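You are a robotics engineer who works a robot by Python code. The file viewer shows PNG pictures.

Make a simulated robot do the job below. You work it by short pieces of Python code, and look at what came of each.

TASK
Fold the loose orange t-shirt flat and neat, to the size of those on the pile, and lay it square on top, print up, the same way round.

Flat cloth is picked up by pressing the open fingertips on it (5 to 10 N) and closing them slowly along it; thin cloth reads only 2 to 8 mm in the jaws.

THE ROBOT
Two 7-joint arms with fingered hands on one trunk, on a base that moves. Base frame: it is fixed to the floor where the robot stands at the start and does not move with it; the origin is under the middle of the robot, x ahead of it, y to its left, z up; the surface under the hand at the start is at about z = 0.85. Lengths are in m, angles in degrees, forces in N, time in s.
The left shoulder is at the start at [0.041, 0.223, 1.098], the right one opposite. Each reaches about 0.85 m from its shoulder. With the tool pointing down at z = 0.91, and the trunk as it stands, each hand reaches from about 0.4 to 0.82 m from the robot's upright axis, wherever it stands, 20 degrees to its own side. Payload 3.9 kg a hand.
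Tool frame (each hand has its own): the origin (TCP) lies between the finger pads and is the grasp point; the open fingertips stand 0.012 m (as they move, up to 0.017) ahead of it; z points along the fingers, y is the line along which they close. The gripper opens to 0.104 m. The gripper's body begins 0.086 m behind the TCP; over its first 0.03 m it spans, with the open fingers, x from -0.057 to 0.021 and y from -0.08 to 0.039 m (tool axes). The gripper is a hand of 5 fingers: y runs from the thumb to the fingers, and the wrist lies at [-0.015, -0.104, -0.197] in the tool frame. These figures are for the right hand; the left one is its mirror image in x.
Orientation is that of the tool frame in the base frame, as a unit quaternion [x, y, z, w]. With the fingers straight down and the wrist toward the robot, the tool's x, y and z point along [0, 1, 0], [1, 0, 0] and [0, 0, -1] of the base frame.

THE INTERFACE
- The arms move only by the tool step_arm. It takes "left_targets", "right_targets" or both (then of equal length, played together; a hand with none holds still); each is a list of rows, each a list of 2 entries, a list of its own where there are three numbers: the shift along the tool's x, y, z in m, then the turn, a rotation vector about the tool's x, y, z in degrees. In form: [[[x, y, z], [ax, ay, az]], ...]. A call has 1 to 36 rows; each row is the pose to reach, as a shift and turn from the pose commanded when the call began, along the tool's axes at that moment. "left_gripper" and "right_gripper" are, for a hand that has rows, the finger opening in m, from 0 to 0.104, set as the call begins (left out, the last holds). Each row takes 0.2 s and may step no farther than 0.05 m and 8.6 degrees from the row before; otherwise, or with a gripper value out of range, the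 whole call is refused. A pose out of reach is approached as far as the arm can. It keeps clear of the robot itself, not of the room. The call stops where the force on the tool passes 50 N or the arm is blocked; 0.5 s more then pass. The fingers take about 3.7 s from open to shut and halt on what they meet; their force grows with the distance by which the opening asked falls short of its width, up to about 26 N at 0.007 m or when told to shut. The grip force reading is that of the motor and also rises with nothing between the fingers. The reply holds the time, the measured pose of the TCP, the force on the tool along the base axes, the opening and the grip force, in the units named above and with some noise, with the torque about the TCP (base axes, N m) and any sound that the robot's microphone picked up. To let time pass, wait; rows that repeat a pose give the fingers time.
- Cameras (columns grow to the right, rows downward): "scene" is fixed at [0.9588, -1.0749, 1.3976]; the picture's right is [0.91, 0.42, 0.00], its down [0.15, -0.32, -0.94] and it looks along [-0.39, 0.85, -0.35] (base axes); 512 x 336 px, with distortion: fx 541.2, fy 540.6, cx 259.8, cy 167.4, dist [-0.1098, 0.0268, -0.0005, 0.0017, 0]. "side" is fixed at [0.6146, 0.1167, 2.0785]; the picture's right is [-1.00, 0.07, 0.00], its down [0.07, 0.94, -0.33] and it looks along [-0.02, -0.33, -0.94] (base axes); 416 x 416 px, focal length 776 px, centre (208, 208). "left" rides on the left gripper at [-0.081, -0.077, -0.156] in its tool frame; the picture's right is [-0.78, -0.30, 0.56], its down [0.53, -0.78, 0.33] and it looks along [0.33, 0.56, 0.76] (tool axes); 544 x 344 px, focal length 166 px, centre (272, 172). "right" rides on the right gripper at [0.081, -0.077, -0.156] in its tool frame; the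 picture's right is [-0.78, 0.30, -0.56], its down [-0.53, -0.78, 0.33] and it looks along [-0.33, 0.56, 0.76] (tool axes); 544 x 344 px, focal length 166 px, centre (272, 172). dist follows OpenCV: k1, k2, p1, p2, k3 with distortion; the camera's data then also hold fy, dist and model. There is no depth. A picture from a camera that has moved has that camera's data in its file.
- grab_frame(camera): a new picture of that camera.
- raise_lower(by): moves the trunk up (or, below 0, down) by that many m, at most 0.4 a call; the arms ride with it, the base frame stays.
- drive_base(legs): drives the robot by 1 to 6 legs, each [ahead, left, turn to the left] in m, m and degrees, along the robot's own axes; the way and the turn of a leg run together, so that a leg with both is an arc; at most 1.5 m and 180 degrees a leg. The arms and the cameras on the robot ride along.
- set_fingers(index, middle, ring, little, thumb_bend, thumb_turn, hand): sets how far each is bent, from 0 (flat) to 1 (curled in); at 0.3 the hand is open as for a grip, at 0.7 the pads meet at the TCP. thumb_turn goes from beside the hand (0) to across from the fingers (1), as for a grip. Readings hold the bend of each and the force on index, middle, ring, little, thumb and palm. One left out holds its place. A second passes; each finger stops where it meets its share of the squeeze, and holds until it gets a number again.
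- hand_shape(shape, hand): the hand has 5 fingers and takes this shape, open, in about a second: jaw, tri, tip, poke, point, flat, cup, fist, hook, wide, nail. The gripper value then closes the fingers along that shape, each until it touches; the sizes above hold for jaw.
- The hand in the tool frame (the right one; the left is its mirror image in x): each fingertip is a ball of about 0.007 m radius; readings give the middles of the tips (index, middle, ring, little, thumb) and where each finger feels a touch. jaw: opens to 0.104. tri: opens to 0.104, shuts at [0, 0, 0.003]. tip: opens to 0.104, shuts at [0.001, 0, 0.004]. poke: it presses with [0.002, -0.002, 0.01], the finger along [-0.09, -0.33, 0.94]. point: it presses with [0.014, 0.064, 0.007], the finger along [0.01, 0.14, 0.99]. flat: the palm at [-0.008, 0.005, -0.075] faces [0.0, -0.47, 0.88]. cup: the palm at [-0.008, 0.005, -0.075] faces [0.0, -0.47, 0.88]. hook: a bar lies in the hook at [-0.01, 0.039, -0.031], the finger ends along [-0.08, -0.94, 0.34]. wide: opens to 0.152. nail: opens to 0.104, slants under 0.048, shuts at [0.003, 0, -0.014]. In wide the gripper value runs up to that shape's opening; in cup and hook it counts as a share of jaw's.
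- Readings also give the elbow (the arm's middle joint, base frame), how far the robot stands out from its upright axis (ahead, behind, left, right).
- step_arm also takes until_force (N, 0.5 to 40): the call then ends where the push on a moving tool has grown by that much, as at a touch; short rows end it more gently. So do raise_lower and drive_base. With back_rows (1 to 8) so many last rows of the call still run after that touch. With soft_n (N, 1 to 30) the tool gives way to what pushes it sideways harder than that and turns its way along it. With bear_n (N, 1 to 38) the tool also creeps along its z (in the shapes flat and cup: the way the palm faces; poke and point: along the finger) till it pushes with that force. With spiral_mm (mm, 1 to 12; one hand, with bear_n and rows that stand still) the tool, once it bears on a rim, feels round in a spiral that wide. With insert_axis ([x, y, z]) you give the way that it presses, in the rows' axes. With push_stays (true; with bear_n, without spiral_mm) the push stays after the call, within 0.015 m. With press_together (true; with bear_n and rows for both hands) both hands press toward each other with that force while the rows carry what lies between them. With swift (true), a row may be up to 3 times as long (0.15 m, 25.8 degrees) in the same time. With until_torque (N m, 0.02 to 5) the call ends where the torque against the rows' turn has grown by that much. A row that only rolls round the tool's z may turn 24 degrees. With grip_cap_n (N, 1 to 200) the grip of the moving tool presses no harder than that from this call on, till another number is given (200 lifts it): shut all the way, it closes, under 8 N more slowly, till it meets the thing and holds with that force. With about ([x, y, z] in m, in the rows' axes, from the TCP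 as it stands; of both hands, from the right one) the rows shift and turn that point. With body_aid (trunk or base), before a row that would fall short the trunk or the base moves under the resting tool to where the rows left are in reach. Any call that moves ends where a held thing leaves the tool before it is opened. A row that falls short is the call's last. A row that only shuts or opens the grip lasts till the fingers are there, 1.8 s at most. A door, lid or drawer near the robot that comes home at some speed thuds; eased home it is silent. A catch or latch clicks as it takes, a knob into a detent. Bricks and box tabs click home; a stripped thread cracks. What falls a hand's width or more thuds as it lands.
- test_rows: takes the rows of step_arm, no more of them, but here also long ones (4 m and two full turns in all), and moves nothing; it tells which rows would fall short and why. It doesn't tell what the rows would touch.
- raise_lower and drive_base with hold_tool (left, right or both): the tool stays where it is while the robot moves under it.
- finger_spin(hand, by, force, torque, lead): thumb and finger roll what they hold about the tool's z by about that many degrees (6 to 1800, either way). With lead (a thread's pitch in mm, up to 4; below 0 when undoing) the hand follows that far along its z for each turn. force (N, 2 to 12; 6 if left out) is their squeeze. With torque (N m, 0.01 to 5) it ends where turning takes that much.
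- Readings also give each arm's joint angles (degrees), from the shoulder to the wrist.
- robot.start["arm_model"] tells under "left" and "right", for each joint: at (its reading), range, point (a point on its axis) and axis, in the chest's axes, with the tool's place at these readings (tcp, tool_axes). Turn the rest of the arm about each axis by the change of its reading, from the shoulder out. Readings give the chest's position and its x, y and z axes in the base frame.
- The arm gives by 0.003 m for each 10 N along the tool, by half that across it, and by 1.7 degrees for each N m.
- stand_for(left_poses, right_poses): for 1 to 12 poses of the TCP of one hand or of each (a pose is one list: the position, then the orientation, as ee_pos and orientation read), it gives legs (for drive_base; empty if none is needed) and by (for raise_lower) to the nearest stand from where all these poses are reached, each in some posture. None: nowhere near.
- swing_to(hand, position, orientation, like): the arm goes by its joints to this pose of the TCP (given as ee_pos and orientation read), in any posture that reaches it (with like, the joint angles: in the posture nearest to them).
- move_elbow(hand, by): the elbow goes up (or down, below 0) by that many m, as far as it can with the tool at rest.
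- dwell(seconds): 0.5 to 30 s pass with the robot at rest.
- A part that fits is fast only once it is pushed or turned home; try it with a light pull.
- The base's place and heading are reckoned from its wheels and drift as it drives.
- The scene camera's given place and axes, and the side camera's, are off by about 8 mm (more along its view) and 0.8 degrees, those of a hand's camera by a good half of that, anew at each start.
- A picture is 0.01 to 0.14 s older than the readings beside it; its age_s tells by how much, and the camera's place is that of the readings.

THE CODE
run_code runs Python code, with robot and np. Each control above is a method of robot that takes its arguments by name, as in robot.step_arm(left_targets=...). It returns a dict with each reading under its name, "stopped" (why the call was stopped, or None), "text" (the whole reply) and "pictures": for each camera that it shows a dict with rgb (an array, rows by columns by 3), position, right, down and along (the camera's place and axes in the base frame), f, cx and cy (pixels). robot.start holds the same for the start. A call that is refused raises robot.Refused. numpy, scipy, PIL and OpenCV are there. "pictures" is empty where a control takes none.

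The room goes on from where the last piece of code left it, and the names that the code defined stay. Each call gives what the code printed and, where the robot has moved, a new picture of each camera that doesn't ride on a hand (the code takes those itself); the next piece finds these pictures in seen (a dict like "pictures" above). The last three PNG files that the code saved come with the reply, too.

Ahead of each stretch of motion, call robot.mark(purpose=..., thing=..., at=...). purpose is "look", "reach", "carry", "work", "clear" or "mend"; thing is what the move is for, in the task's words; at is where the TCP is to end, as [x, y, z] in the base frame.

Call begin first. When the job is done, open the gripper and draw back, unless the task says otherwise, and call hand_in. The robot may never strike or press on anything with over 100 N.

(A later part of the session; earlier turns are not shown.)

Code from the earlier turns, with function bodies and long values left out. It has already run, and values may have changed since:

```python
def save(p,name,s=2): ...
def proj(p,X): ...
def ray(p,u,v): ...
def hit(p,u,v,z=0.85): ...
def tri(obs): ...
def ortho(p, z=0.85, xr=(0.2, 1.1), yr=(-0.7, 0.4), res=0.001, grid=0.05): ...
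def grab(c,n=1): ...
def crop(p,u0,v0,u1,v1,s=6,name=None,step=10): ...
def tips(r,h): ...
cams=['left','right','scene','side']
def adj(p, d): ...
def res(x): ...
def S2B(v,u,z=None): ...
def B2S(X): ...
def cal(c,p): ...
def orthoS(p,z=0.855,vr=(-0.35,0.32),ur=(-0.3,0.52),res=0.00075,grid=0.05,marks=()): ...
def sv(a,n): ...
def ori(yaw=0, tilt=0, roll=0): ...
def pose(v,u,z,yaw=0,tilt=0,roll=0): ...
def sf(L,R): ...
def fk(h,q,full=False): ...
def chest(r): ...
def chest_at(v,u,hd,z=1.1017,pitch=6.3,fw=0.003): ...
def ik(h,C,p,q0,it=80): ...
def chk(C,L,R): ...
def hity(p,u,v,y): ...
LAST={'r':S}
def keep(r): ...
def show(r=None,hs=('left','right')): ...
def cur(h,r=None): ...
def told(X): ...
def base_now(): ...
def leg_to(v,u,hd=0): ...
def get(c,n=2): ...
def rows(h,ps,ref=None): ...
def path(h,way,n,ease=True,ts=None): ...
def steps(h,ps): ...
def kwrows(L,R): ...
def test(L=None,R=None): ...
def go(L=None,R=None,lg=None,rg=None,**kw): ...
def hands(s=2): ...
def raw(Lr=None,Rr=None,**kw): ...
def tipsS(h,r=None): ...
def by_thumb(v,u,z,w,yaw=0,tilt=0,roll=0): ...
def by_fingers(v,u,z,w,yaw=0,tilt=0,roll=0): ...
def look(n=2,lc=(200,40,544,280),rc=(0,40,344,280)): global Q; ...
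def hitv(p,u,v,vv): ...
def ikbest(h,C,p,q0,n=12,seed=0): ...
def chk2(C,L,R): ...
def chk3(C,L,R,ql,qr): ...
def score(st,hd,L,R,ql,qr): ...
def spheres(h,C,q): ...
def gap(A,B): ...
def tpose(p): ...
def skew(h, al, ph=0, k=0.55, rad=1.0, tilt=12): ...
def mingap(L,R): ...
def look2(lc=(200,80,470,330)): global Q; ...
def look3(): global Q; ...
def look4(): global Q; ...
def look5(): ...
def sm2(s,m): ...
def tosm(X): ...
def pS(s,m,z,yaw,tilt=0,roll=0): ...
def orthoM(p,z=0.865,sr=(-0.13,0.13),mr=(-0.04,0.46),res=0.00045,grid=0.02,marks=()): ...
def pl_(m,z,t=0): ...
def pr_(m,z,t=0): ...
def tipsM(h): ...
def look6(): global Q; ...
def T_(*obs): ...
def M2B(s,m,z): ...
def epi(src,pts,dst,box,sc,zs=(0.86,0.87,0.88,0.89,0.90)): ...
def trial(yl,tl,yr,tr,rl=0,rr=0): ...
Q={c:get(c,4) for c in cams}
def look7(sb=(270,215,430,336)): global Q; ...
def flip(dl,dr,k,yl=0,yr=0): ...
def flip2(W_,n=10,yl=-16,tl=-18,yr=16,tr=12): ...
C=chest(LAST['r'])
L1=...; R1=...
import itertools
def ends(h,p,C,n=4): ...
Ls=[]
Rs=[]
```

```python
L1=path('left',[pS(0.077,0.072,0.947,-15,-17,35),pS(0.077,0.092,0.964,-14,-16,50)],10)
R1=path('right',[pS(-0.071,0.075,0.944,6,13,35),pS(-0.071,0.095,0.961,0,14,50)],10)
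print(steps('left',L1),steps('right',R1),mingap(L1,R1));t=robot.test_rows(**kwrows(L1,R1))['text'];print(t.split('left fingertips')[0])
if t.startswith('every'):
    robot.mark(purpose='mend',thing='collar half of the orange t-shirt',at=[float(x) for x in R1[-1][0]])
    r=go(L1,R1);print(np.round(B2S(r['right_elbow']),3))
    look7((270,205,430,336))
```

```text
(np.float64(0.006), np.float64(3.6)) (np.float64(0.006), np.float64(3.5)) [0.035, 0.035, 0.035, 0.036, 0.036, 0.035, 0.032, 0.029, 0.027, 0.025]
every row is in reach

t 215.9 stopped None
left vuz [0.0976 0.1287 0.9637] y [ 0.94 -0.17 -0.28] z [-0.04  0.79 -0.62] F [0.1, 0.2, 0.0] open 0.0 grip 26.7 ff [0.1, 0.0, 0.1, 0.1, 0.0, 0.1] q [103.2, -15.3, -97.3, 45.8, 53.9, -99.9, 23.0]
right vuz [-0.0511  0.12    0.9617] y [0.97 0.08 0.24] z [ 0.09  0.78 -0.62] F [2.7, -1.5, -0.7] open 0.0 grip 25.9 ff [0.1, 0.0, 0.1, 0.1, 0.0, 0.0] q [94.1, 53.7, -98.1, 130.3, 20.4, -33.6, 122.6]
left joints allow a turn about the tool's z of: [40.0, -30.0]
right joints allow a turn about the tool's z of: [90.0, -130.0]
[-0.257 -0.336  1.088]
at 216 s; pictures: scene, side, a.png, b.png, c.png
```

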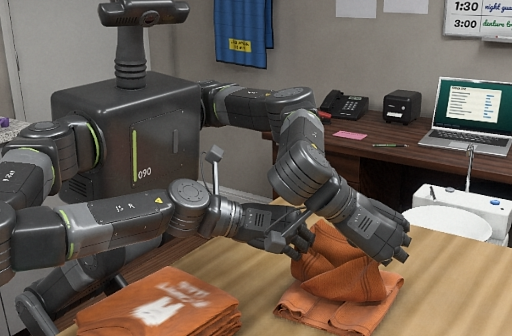

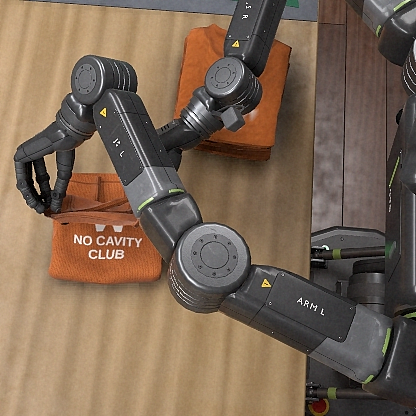

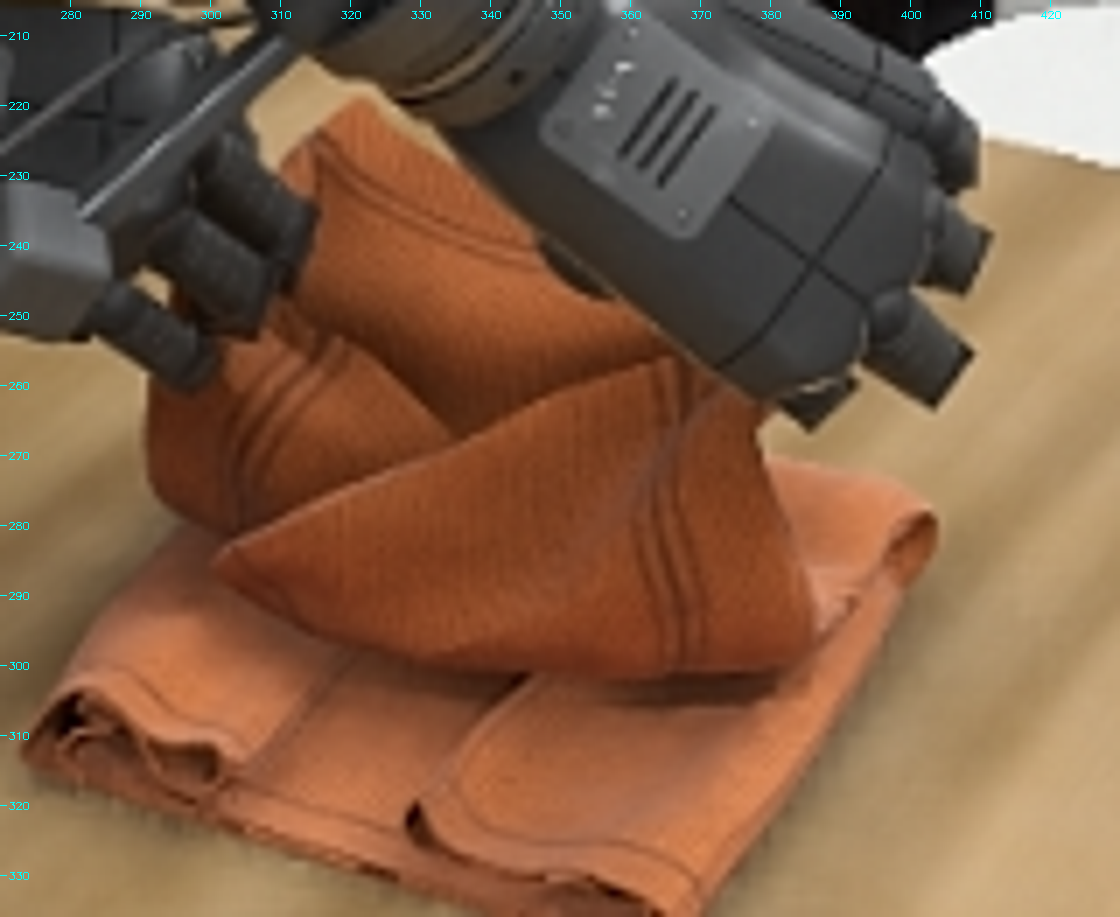

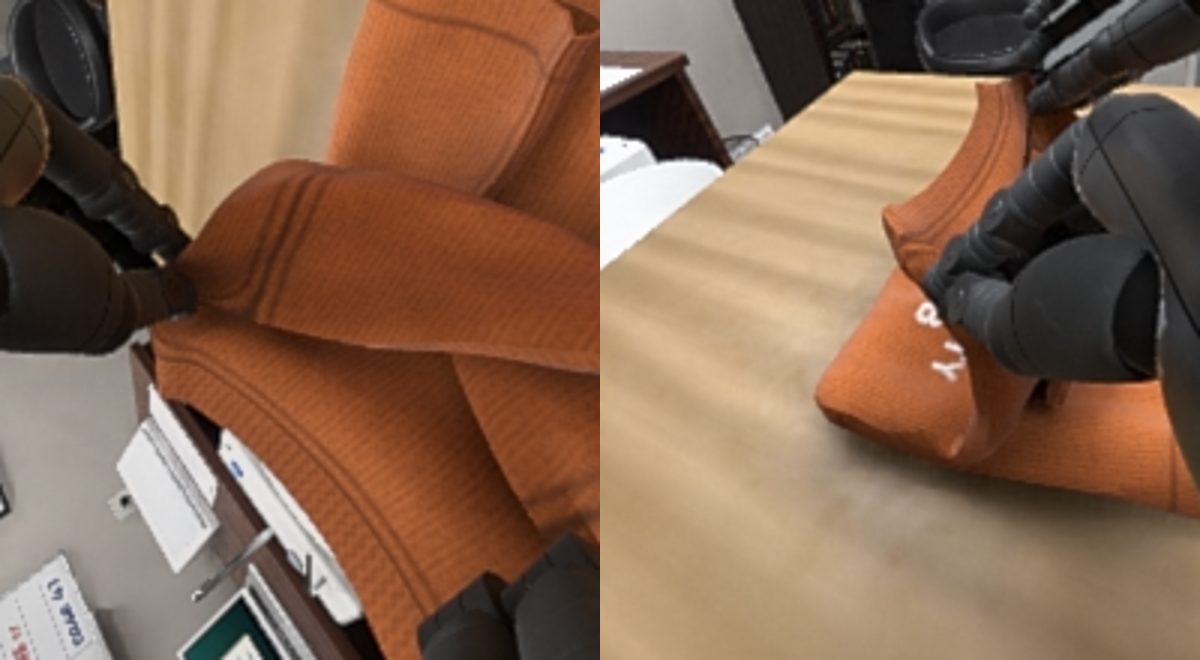

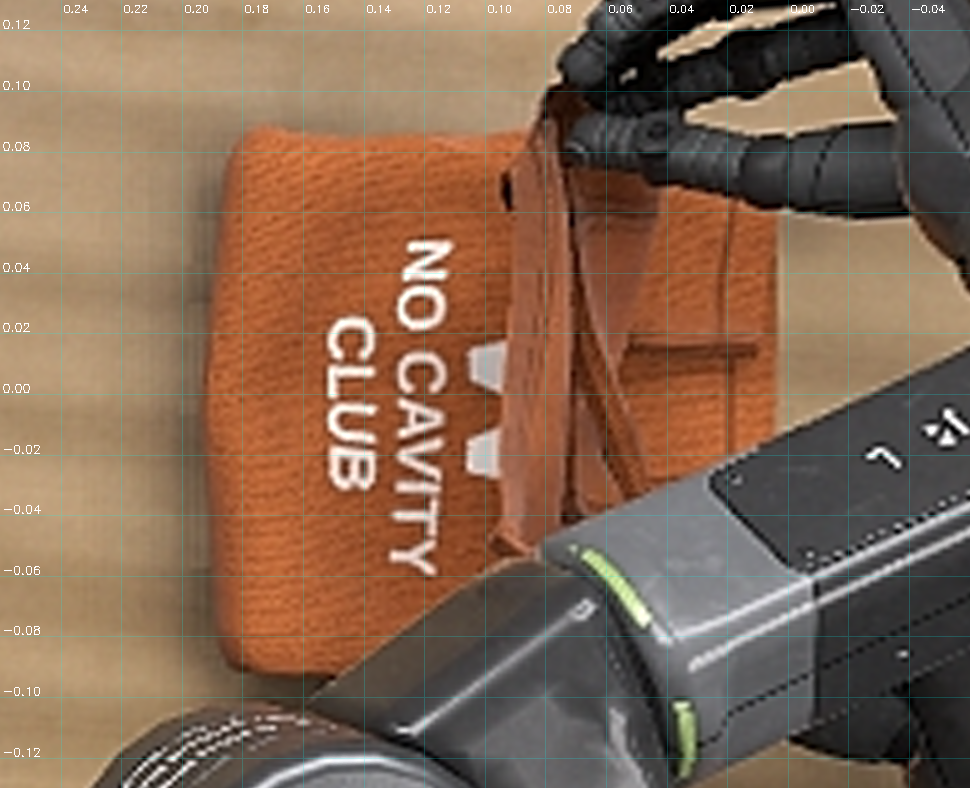

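```python
for (m1,z1,ro,yl,tl) in [(0.04,0.932,50,-14,-16),(0.04,0.932,45,-16,-12),(0.045,0.935,45,-16,-10),(0.04,0.932,42,-16,-12)]:
    L1=path('left',[pS(0.077,0.065,0.954,(yl-14)/2,(tl-16)/2,(ro+50)/2),pS(0.077,m1,z1+0.002,yl,tl,ro)],8)
    R1=path('right',[pS(-0.071,0.068,0.951,0,14,(ro+50)/2),pS(-0.071,m1+0.003,z1,0,14,ro)],8)
    ql=LAST['r']['left_joint angles'];qr=LAST['r']['right_joint angles'];C=chest(LAST['r'])
    for a,b in zip(L1,R1): ql=ik('left',C,a,ql,20)[0];qr=ik('right',C,b,qr,20)[0]
    print(mingap(L1,R1),np.round(ql),np.round(qr));print(robot.test_rows(**kwrows(L1,R1))['text'][:330].split('left fingertips')[0])
    print([(np.round(B2S(s[0]),3).tolist(),s[1]) for s in spheres('right',C,qr)[0][:12:2]])
```

```text
[0.024, 0.025, 0.025, 0.026, 0.032, 0.029, 0.029, 0.029] [ 97. -23. -93.  21.  45. -94.  17.] [ 81.  63. -89. 128.  25. -25. 109.]
left hand would fall short: row 5, 6, 7, 8 (row 5: joint 2 at its end (1 is at the shoulder); short by 0.009 m and 0.0 degrees; no clear posture reaches the last pose from here; it does with the base 0.1 m ahead and 0.0 to the left; it does with the tool turned by [-6.0, -8.0, -11.0] degrees about the base axes; with body_aid th
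[([-0.305, -0.367, 1.054], 0.055), ([-0.248, -0.261, 1.04], 0.055), ([-0.192, -0.154, 1.026], 0.055), ([-0.401, -0.197, 1.08], 0.06), ([-0.337, -0.311, 1.063], 0.06), ([-0.163, -0.101, 1.019], 0.055)]
[0.024, 0.024, 0.024, 0.024, 0.023, 0.022, 0.022, 0.022] [ 99. -23. -96.  34.  51. -93.  26.] [ 85.  62. -91. 130.  27. -31. 106.]
every row is in reach

[([-0.296, -0.363, 1.063], 0.055), ([-0.245, -0.254, 1.051], 0.055), ([-0.193, -0.145, 1.038], 0.055), ([-0.397, -0.196, 1.084], 0.06), ([-0.33, -0.308, 1.07], 0.06), ([-0.167, -0.091, 1.032], 0.055)]
[0.024, 0.024, 0.023, 0.023, 0.022, 0.021, 0.02, 0.019] [100. -21. -98.  40.  51. -94.  29.] [ 85.  61. -91. 130.  28. -32. 107.]
every row is in reach

[([-0.292, -0.361, 1.063], 0.055), ([-0.242, -0.251, 1.052], 0.055), ([-0.193, -0.141, 1.04], 0.055), ([-0.396, -0.195, 1.084], 0.06), ([-0.326, -0.306, 1.07], 0.06), ([-0.167, -0.086, 1.035], 0.055)]
[0.024, 0.025, 0.025, 0.026, 0.026, 0.026, 0.026, 0.025] [100. -22. -96.  36.  53. -92.  27.] [ 87.  61. -92. 131.  29. -35. 105.]
every row is in reach

[([-0.29, -0.361, 1.068], 0.055), ([-0.242, -0.25, 1.057], 0.055), ([-0.194, -0.139, 1.045], 0.055), ([-0.395, -0.195, 1.086], 0.06), ([-0.325, -0.305, 1.074], 0.06), ([-0.169, -0.084, 1.039], 0.055)]
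at 216 s; pictures: scene, side
```

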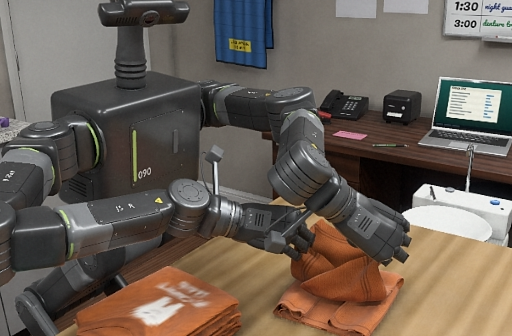

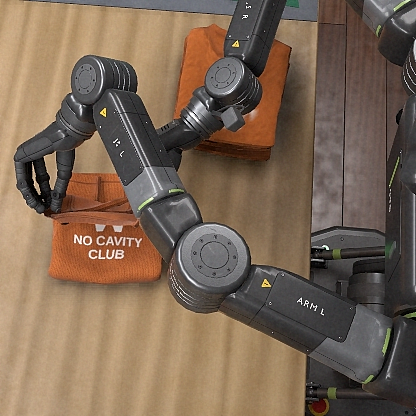

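```python
L1=path('left',[pS(0.077,0.067,0.955,-15,-14,48),pS(0.077,0.046,0.938,-16,-12,45)],7)
R1=path('right',[pS(-0.071,0.07,0.952,0,14,49),pS(-0.071,0.048,0.935,0,14,47)],7)
robot.mark(purpose='work',thing='collar end of the orange t-shirt',at=[float(x) for x in R1[-1][0]])
r=go(L1,R1)
look7((270,205,430,336))
WL=[(0.079,0.046,0.938,45),(0.081,0.044,0.939,44),(0.084,0.038,0.942,41),(0.088,0.028,0.948,37),(0.093,0.017,0.957,32),(0.098,0.008,0.968,27),(0.102,0.003,0.98,21),(0.105,0.002,0.99,15)]
L2=[pS(s,m,z,-16,-12,ro) for s,m,z,ro in WL]
R2=[pS(-0.071-(s-0.077),m+0.002,z-0.002,2*i,14-i,ro+2) for i,(s,m,z,ro) in enumerate(WL)]
print(mingap(L2,R2),robot.test_rows(**kwrows(L2,R2))['text'][:330].split('left fingertips')[0])
```

```text
t 217.8 stopped None
left vuz [0.1013 0.0825 0.9384] y [ 0.96 -0.2  -0.21] z [-0.    0.72 -0.69] F [-0.1, 0.3, -0.1] open 0.0 grip 25.9 ff [0.0, 0.0, 0.1, 0.0, 0.0, 0.0] q [100.1, -21.7, -96.4, 37.7, 51.3, -94.3, 26.8]
right vuz [-0.0469  0.0739  0.9346] y [0.97 0.07 0.24] z [ 0.11  0.74 -0.66] F [2.7, -1.0, -0.7] open 0.0 grip 26.0 ff [0.1, 0.0, 0.0, 0.1, 0.0, 0.0] q [92.9, 60.7, -100.7, 129.9, 20.5, -29.1, 117.2]
left joints allow a turn about the tool's z of: [30.0, 0.0]
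right joints allow a turn about the tool's z of: [80.0, -140.0]
[0.022, 0.023, 0.03, 0.046, 0.065, 0.084, 0.102, 0.09] left hand would fall short: row 4, 5, 6, 7, 8 (row 4: joint 2 at its end (1 is at the shoulder); short by 0.009 m and 2.0 degrees; no clear posture reaches the last pose from here; it does with the base 0.1 m ahead and 0.0 to the left; it does with the tool turned by [-6.0, -13.0, -4.0] degrees about the base axes; with body_aid
at 218 s; pictures: scene, side, a.png, b.png, c.png
```

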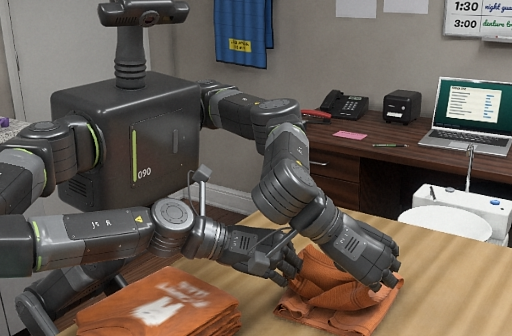

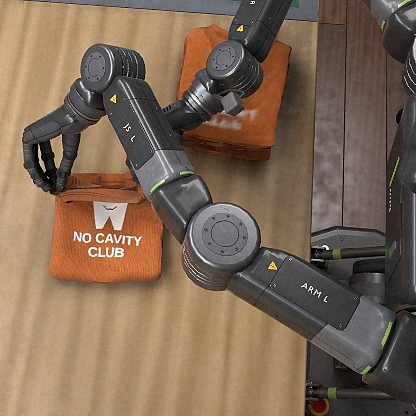

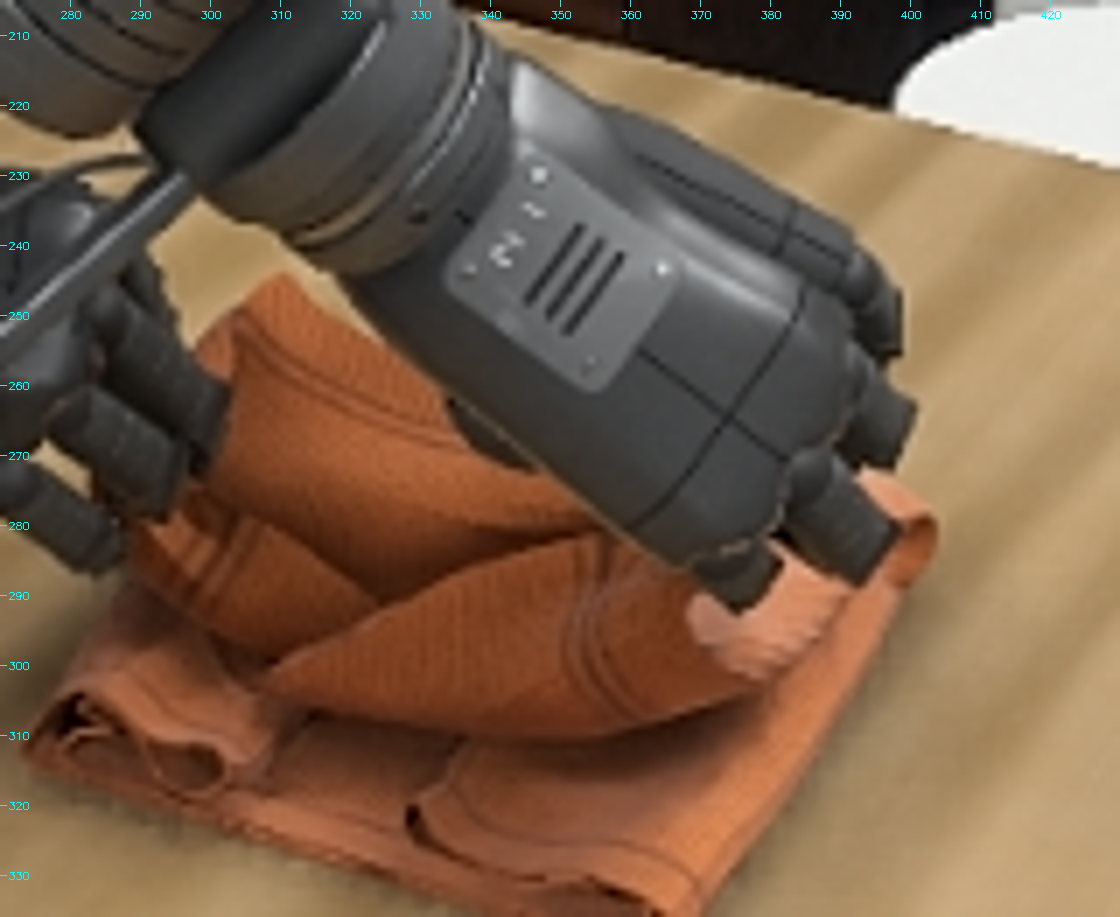

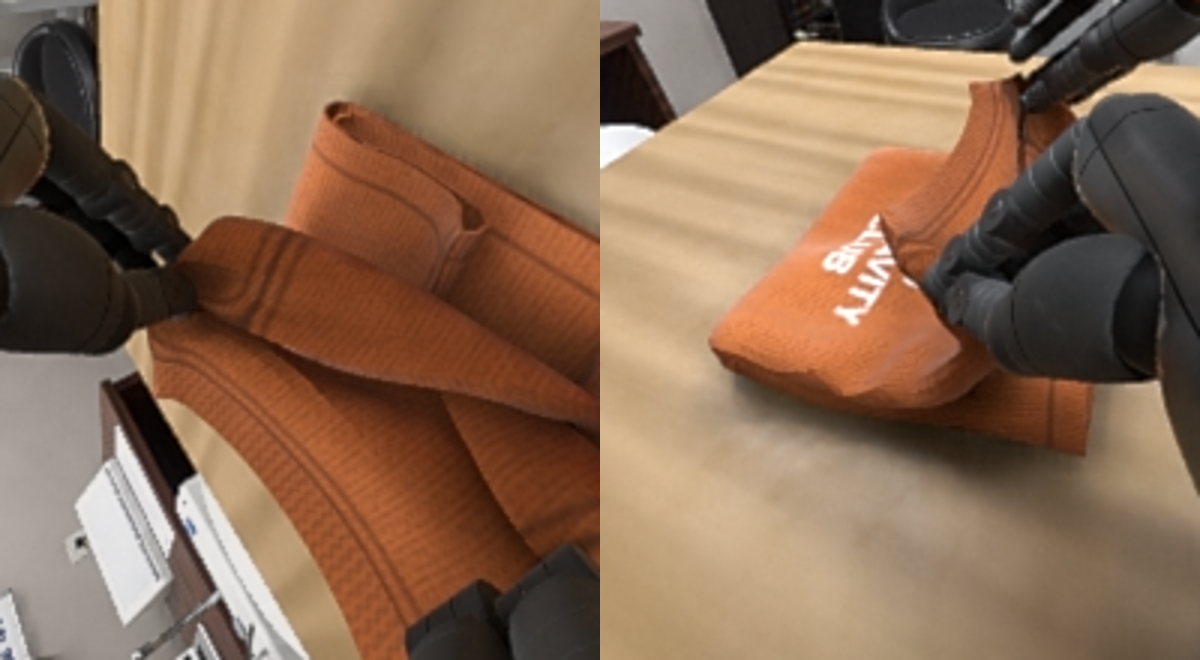

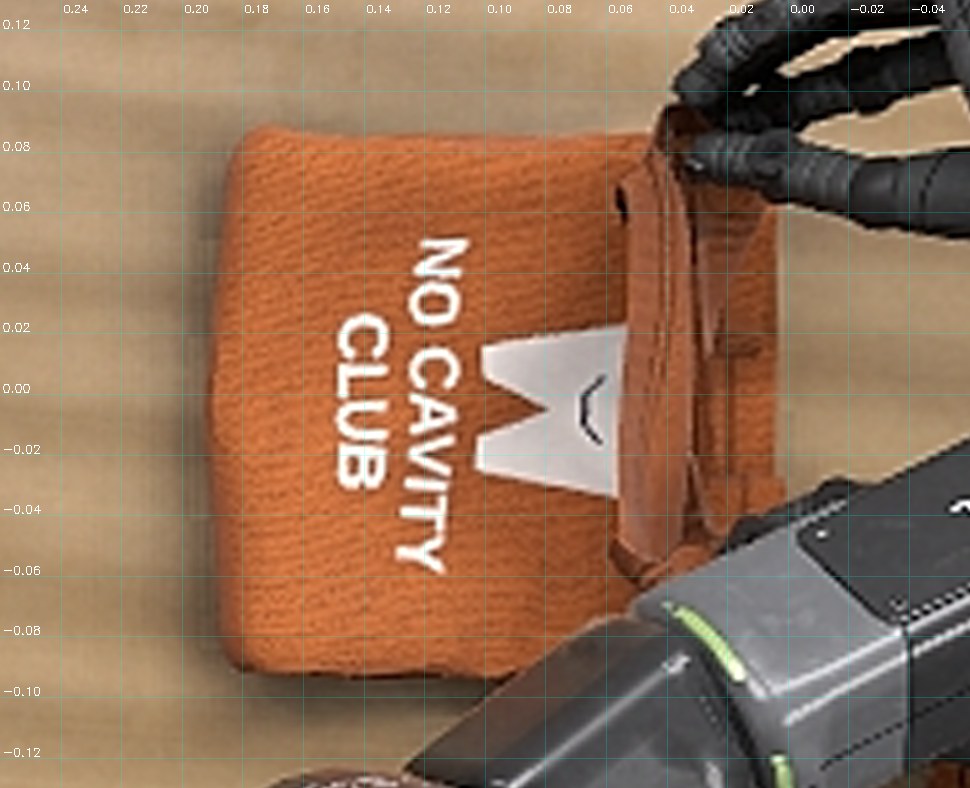

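```python
WL=[(0.078,0.046,0.938,45),(0.079,0.045,0.938,43),(0.080,0.038,0.939,39),(0.081,0.026,0.941,33),(0.083,0.012,0.944,27),(0.085,-0.003,0.949,20),(0.087,-0.016,0.956,13),(0.089,-0.024,0.965,6),(0.09,-0.026,0.972,0)]
L2=[pS(s,m,z,-16-1.5*i,-12+0.5*i,ro) for i,(s,m,z,ro) in enumerate(WL)]
R2=[pS(-0.071-(s-0.077),m+0.002,z-0.002,1.5*i,14-0.5*i,ro+2) for i,(s,m,z,ro) in enumerate(WL)]
print(steps('left',L2),mingap(L2,R2),robot.test_rows(**kwrows(L2,R2))['text'][:330].split('left fingertips')[0])
```

```text
(np.float64(0.016), np.float64(6.9)) [0.021, 0.017, 0.017, 0.02, 0.025, 0.033, 0.043, 0.054, 0.063] every row is in reach
at 218 s; pictures: scene, side
```

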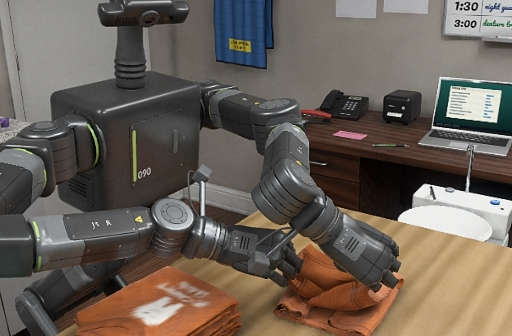

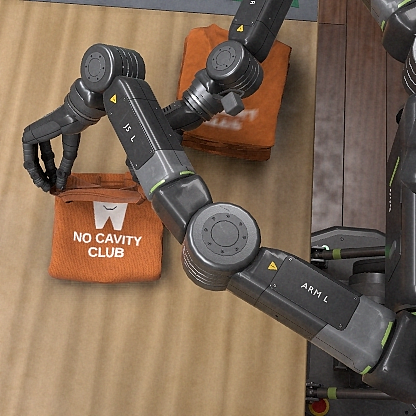

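```python
robot.mark(purpose='clear',thing='collar end of the orange t-shirt',at=[float(x) for x in R2[-1][0]])
r=go(L2[:1]+L2,R2[:1]+R2,lg=0.022,rg=0.022)
look7((250,215,420,336))
sv(np.hstack([orthoM(Q[c],z=0.872,mr=(-0.08,0.22),sr=(-0.12,0.12),res=0.00047) for c in('left','right')]),'b.png')
```

```text
t 220.9 stopped None
left vuz [0.119 0.013 0.972] y [ 0.91 -0.4  -0.14] z [-0.13  0.05 -0.99] F [0.2, 0.1, -0.1] open 0.024 grip 0.1 ff [0.0, 0.1, 0.0, 0.0, 0.0, 0.0] q [102.3, -10.8, -81.6, 40.3, 74.8, -73.3, 28.5]
right vuz [-5.450e-02  5.000e-04  9.704e-01] y [0.94 0.28 0.18] z [ 0.16  0.08 -0.98] F [0.5, 0.9, -0.5] open 0.0228 grip 0.0 ff [0.0, 0.0, 0.1, 0.1, 0.0, 0.0] q [133.3, 52.1, -121.2, 133.2, 58.3, -53.7, 78.4]
left joints allow a turn about the tool's z of: [30.0, -30.0]
right joints allow a turn about the tool's z of: [110.0, -30.0]
at 221 s; pictures: scene, side, a.png, c.png, b.png
```

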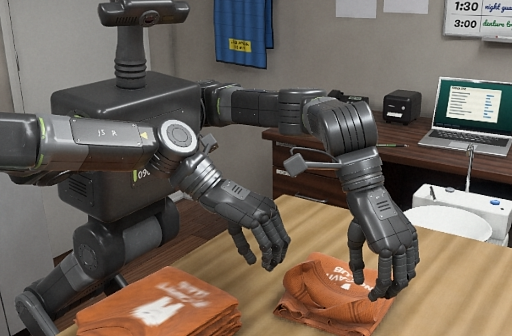

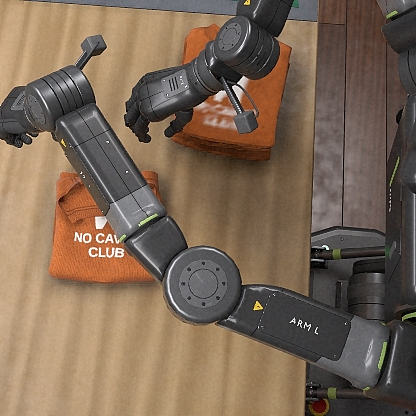

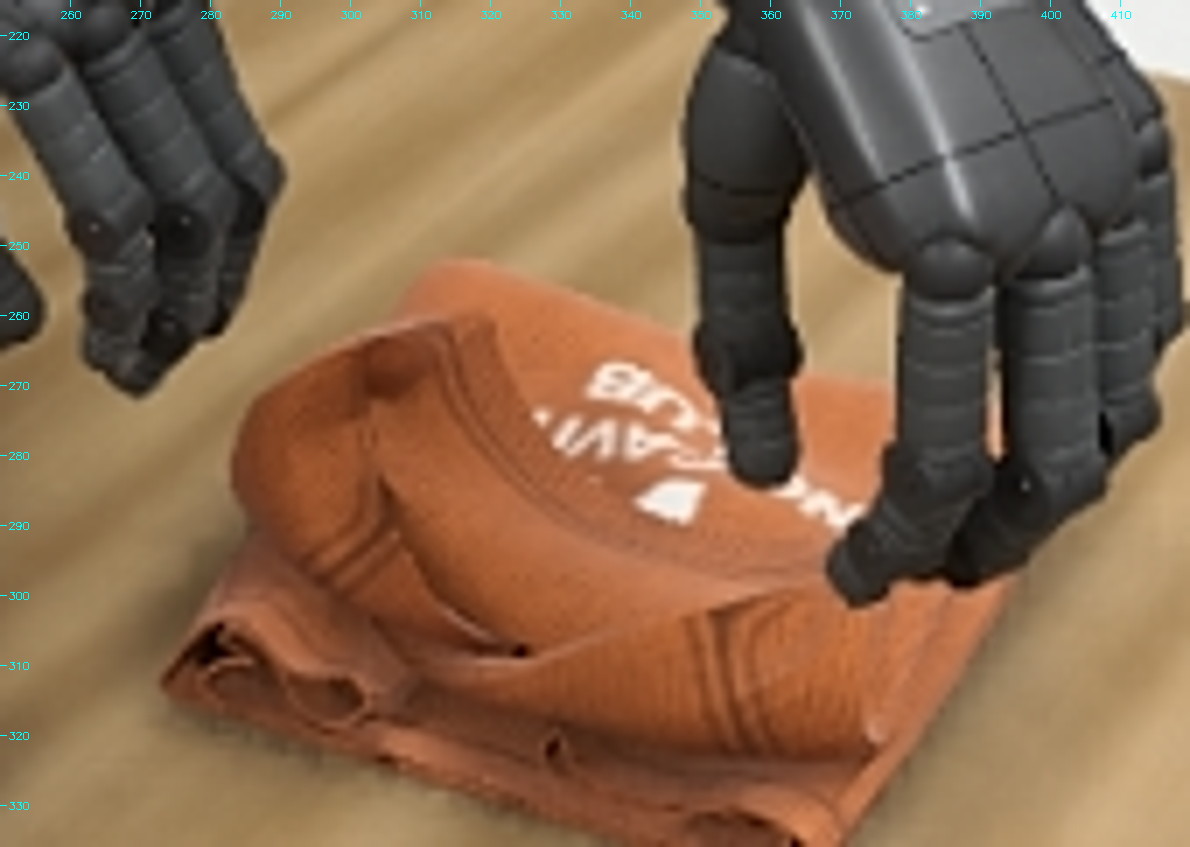

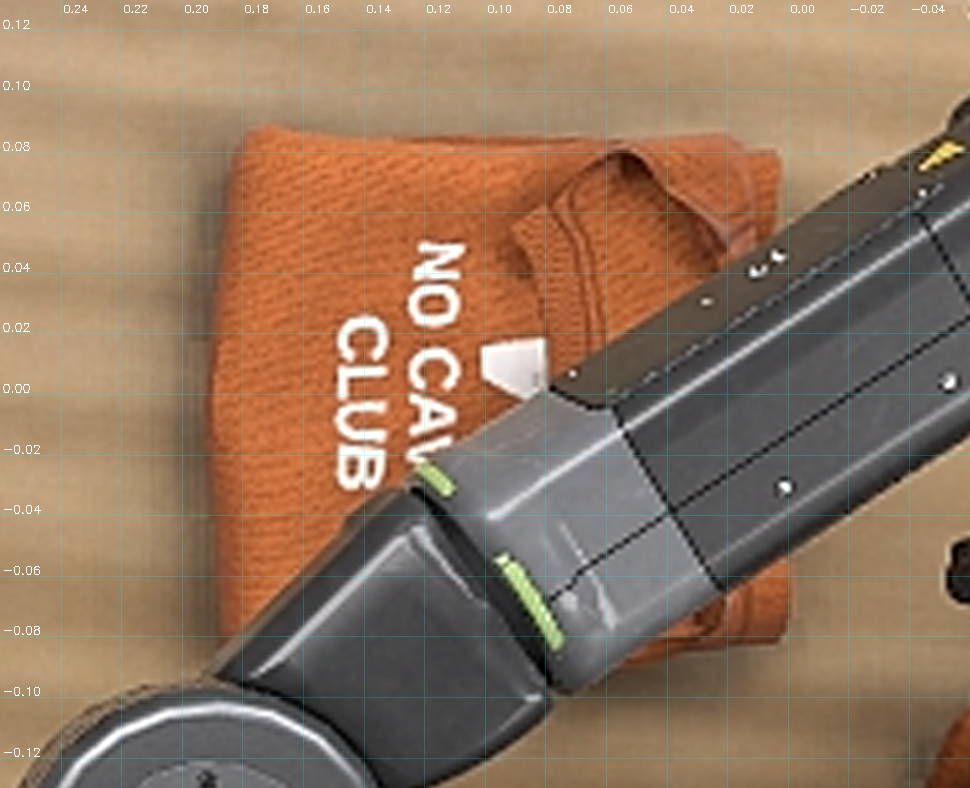

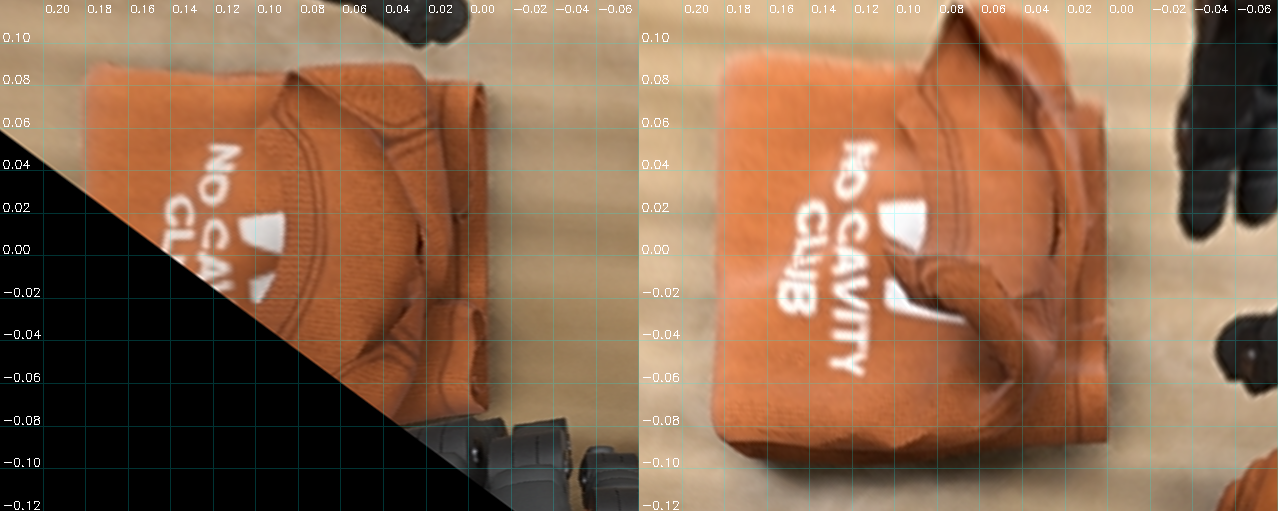

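```python
Qa=Q
L1=path('left',[pS(0.086,0.09,0.962,-24,-8),pS(0.08,0.15,0.93,-22,-6),pS(0.079,0.156,0.908,-22,-5)],10)
R1=path('right',[pS(-0.084,0.09,0.965,18,9),pS(-0.084,0.153,0.932,22,7),pS(-0.083,0.16,0.908,22,6)],10)
print(steps('left',L1),steps('right',R1),mingap(L1,R1),robot.test_rows(**kwrows(L1,R1))['text'][:330].split('left fingertips')[0])
robot.mark(purpose='mend',thing='cross fold of the orange t-shirt',at=[float(x) for x in R1[-1][0]])
r=go(L1,R1)
Q={c:get(c,4) for c in cams}
crop(Q['scene'],270,225,420,336,8,'a.png',step=5)
crop(Q['left'],230,130,400,290,7,'b.png',step=10)
crop(Q['right'],170,140,340,300,7,'c.png',step=10);
print(tipsM('left'));print(tipsM('right'))
```

```text
(np.float64(0.027), np.float64(1.0)) (np.float64(0.028), np.float64(1.6)) [0.062, 0.062, 0.062, 0.061, 0.059, 0.056, 0.052, 0.048, 0.044, 0.041] every row is in reach

t 224.0 stopped None
left vuz [0.0944 0.1912 0.9079] y [ 0.95 -0.31 -0.09] z [-0.09  0.03 -1.  ] F [0.3, 0.1, 0.0] open 0.024 grip 0.1 ff [0.0, 0.0, 0.1, 0.0, 0.0, 0.1] q [96.2, 24.7, -87.0, 83.6, 67.7, -69.4, 44.8]
right vuz [-0.0663  0.1854  0.9083] y [0.89 0.44 0.1 ] z [ 0.09  0.04 -0.99] F [0.1, 0.9, -0.2] open 0.0228 grip 0.1 ff [0.0, 0.0, 0.0, 0.1, 0.0, 0.0] q [119.9, 16.3, -114.2, 119.1, 54.3, -57.9, 93.5]
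left joints allow a turn about the tool's z of: [90.0, -110.0]
right joints allow a turn about the tool's z of: [110.0, -40.0]
[[0.0929 0.1425 0.9026]
 [0.0986 0.1583 0.9025]
 [0.1054 0.173  0.906 ]
 [0.1141 0.187  0.9184]
 [0.0609 0.1623 0.9071]]
[[-0.0673  0.1731  0.9066]
 [-0.0611  0.1575  0.9062]
 [-0.0541  0.1417  0.9094]
 [-0.0476  0.1287  0.923 ]
 [-0.0997  0.1533  0.904 ]]
at 224 s; pictures: scene, side, a.png, b.png, c.png
```

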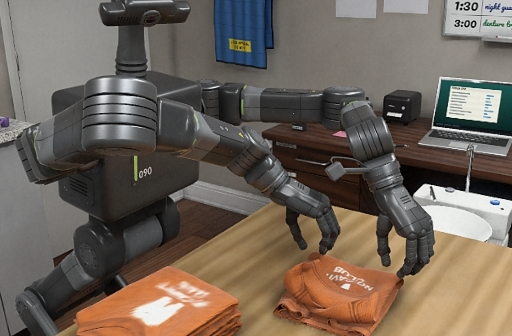

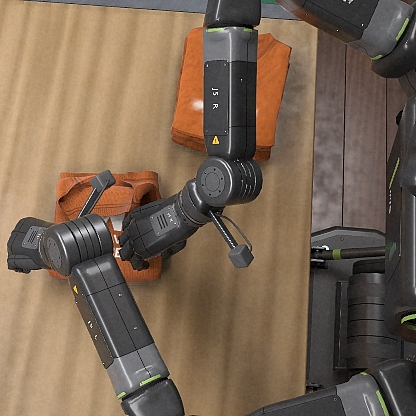

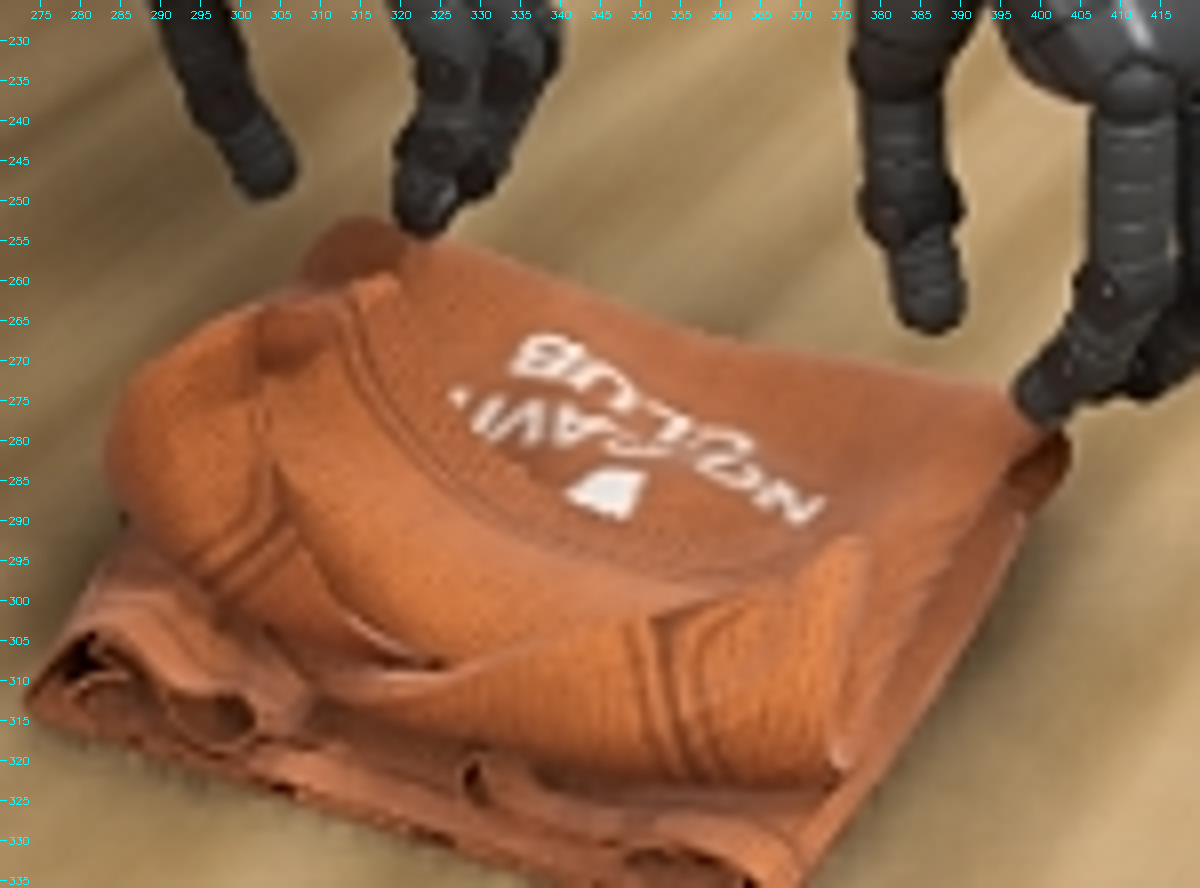

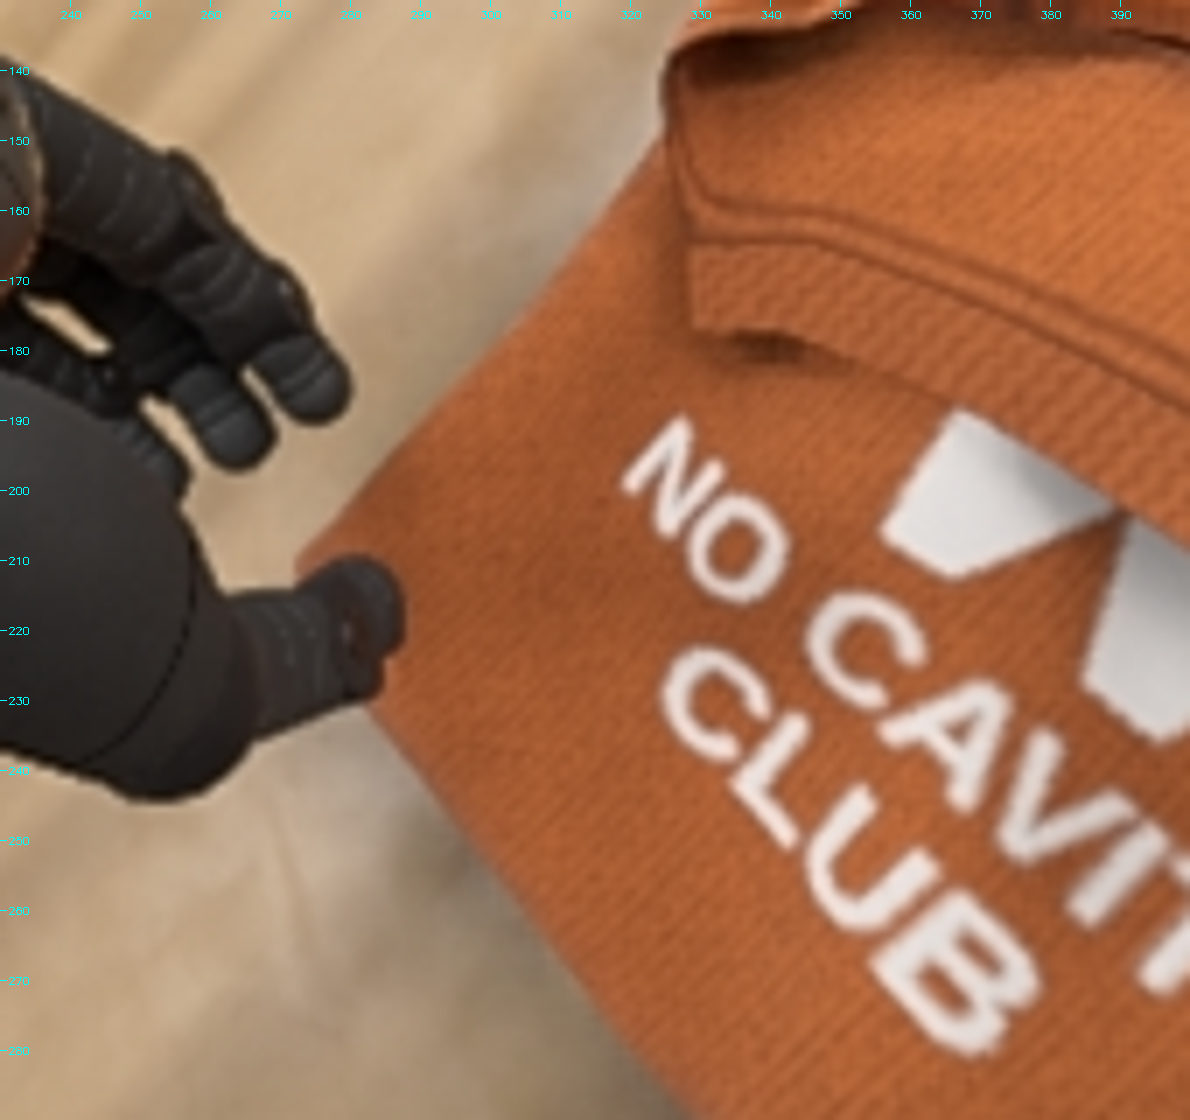

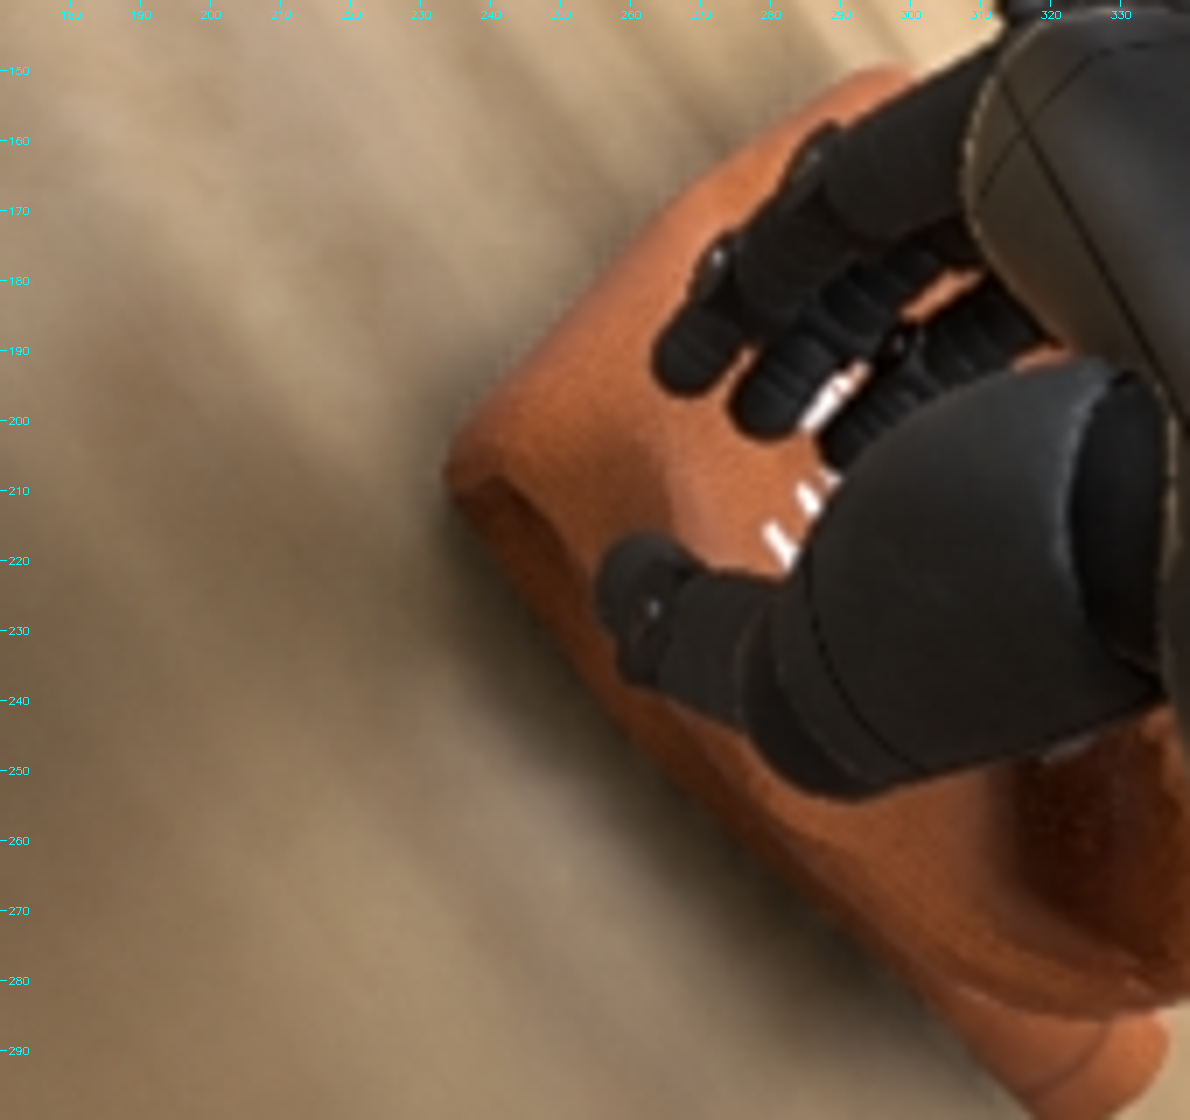

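```python
T_(('right',261,203),('scene',315,252.5))
T_(('left',327.5,189.5),('scene',371,290.5))
T_(('left',319,199),('scene',373,287))
T_(('left',366,212.5),('scene',343,284.5))
T_(('left',368,280),('scene',338,267))
a=epi('left',[(273,210),(285,195),(298,181.5),(312,164)],'scene',(370,260,420,315),18,zs=(0.86,0.87,0.88,0.89))
b=epi('right',[(234,207),(243,209),(250,218),(262,204),(262,238)],'scene',(290,235,340,290),18,zs=(0.86,0.87,0.88,0.89))
sv(np.hstack([a,b]),'a.png')
```

```text
[-0.0787  0.165   0.8913] [[-0.6, 2.2], [1.2, -0.6]]
[0.0502 0.1071 0.8768] [[-0.9, -0.2], [-0.5, 0.1]]
[0.0501 0.121  0.8763] [[0.1, 0.0], [0.1, -0.0]]
[0.0044 0.1011 0.8791] [[2.6, 0.8], [1.3, -0.0]]
[-0.0274  0.1476  0.8814] [[-0.8, -0.4], [-0.3, -0.0]]
0 [0.0857 0.1691 0.88  ]
1 [0.0852 0.1441 0.88  ]
2 [0.0825 0.1206 0.88  ]
3 [0.0821 0.0935 0.88  ]
0 [-0.0992  0.1836  0.88  ]
1 [-0.0924  0.1748  0.88  ]
2 [-0.0931  0.1617  0.88  ]
3 [-0.0676  0.1619  0.88  ]
4 [-0.0982  0.1358  0.88  ]
at 224 s; pictures: a.png
```

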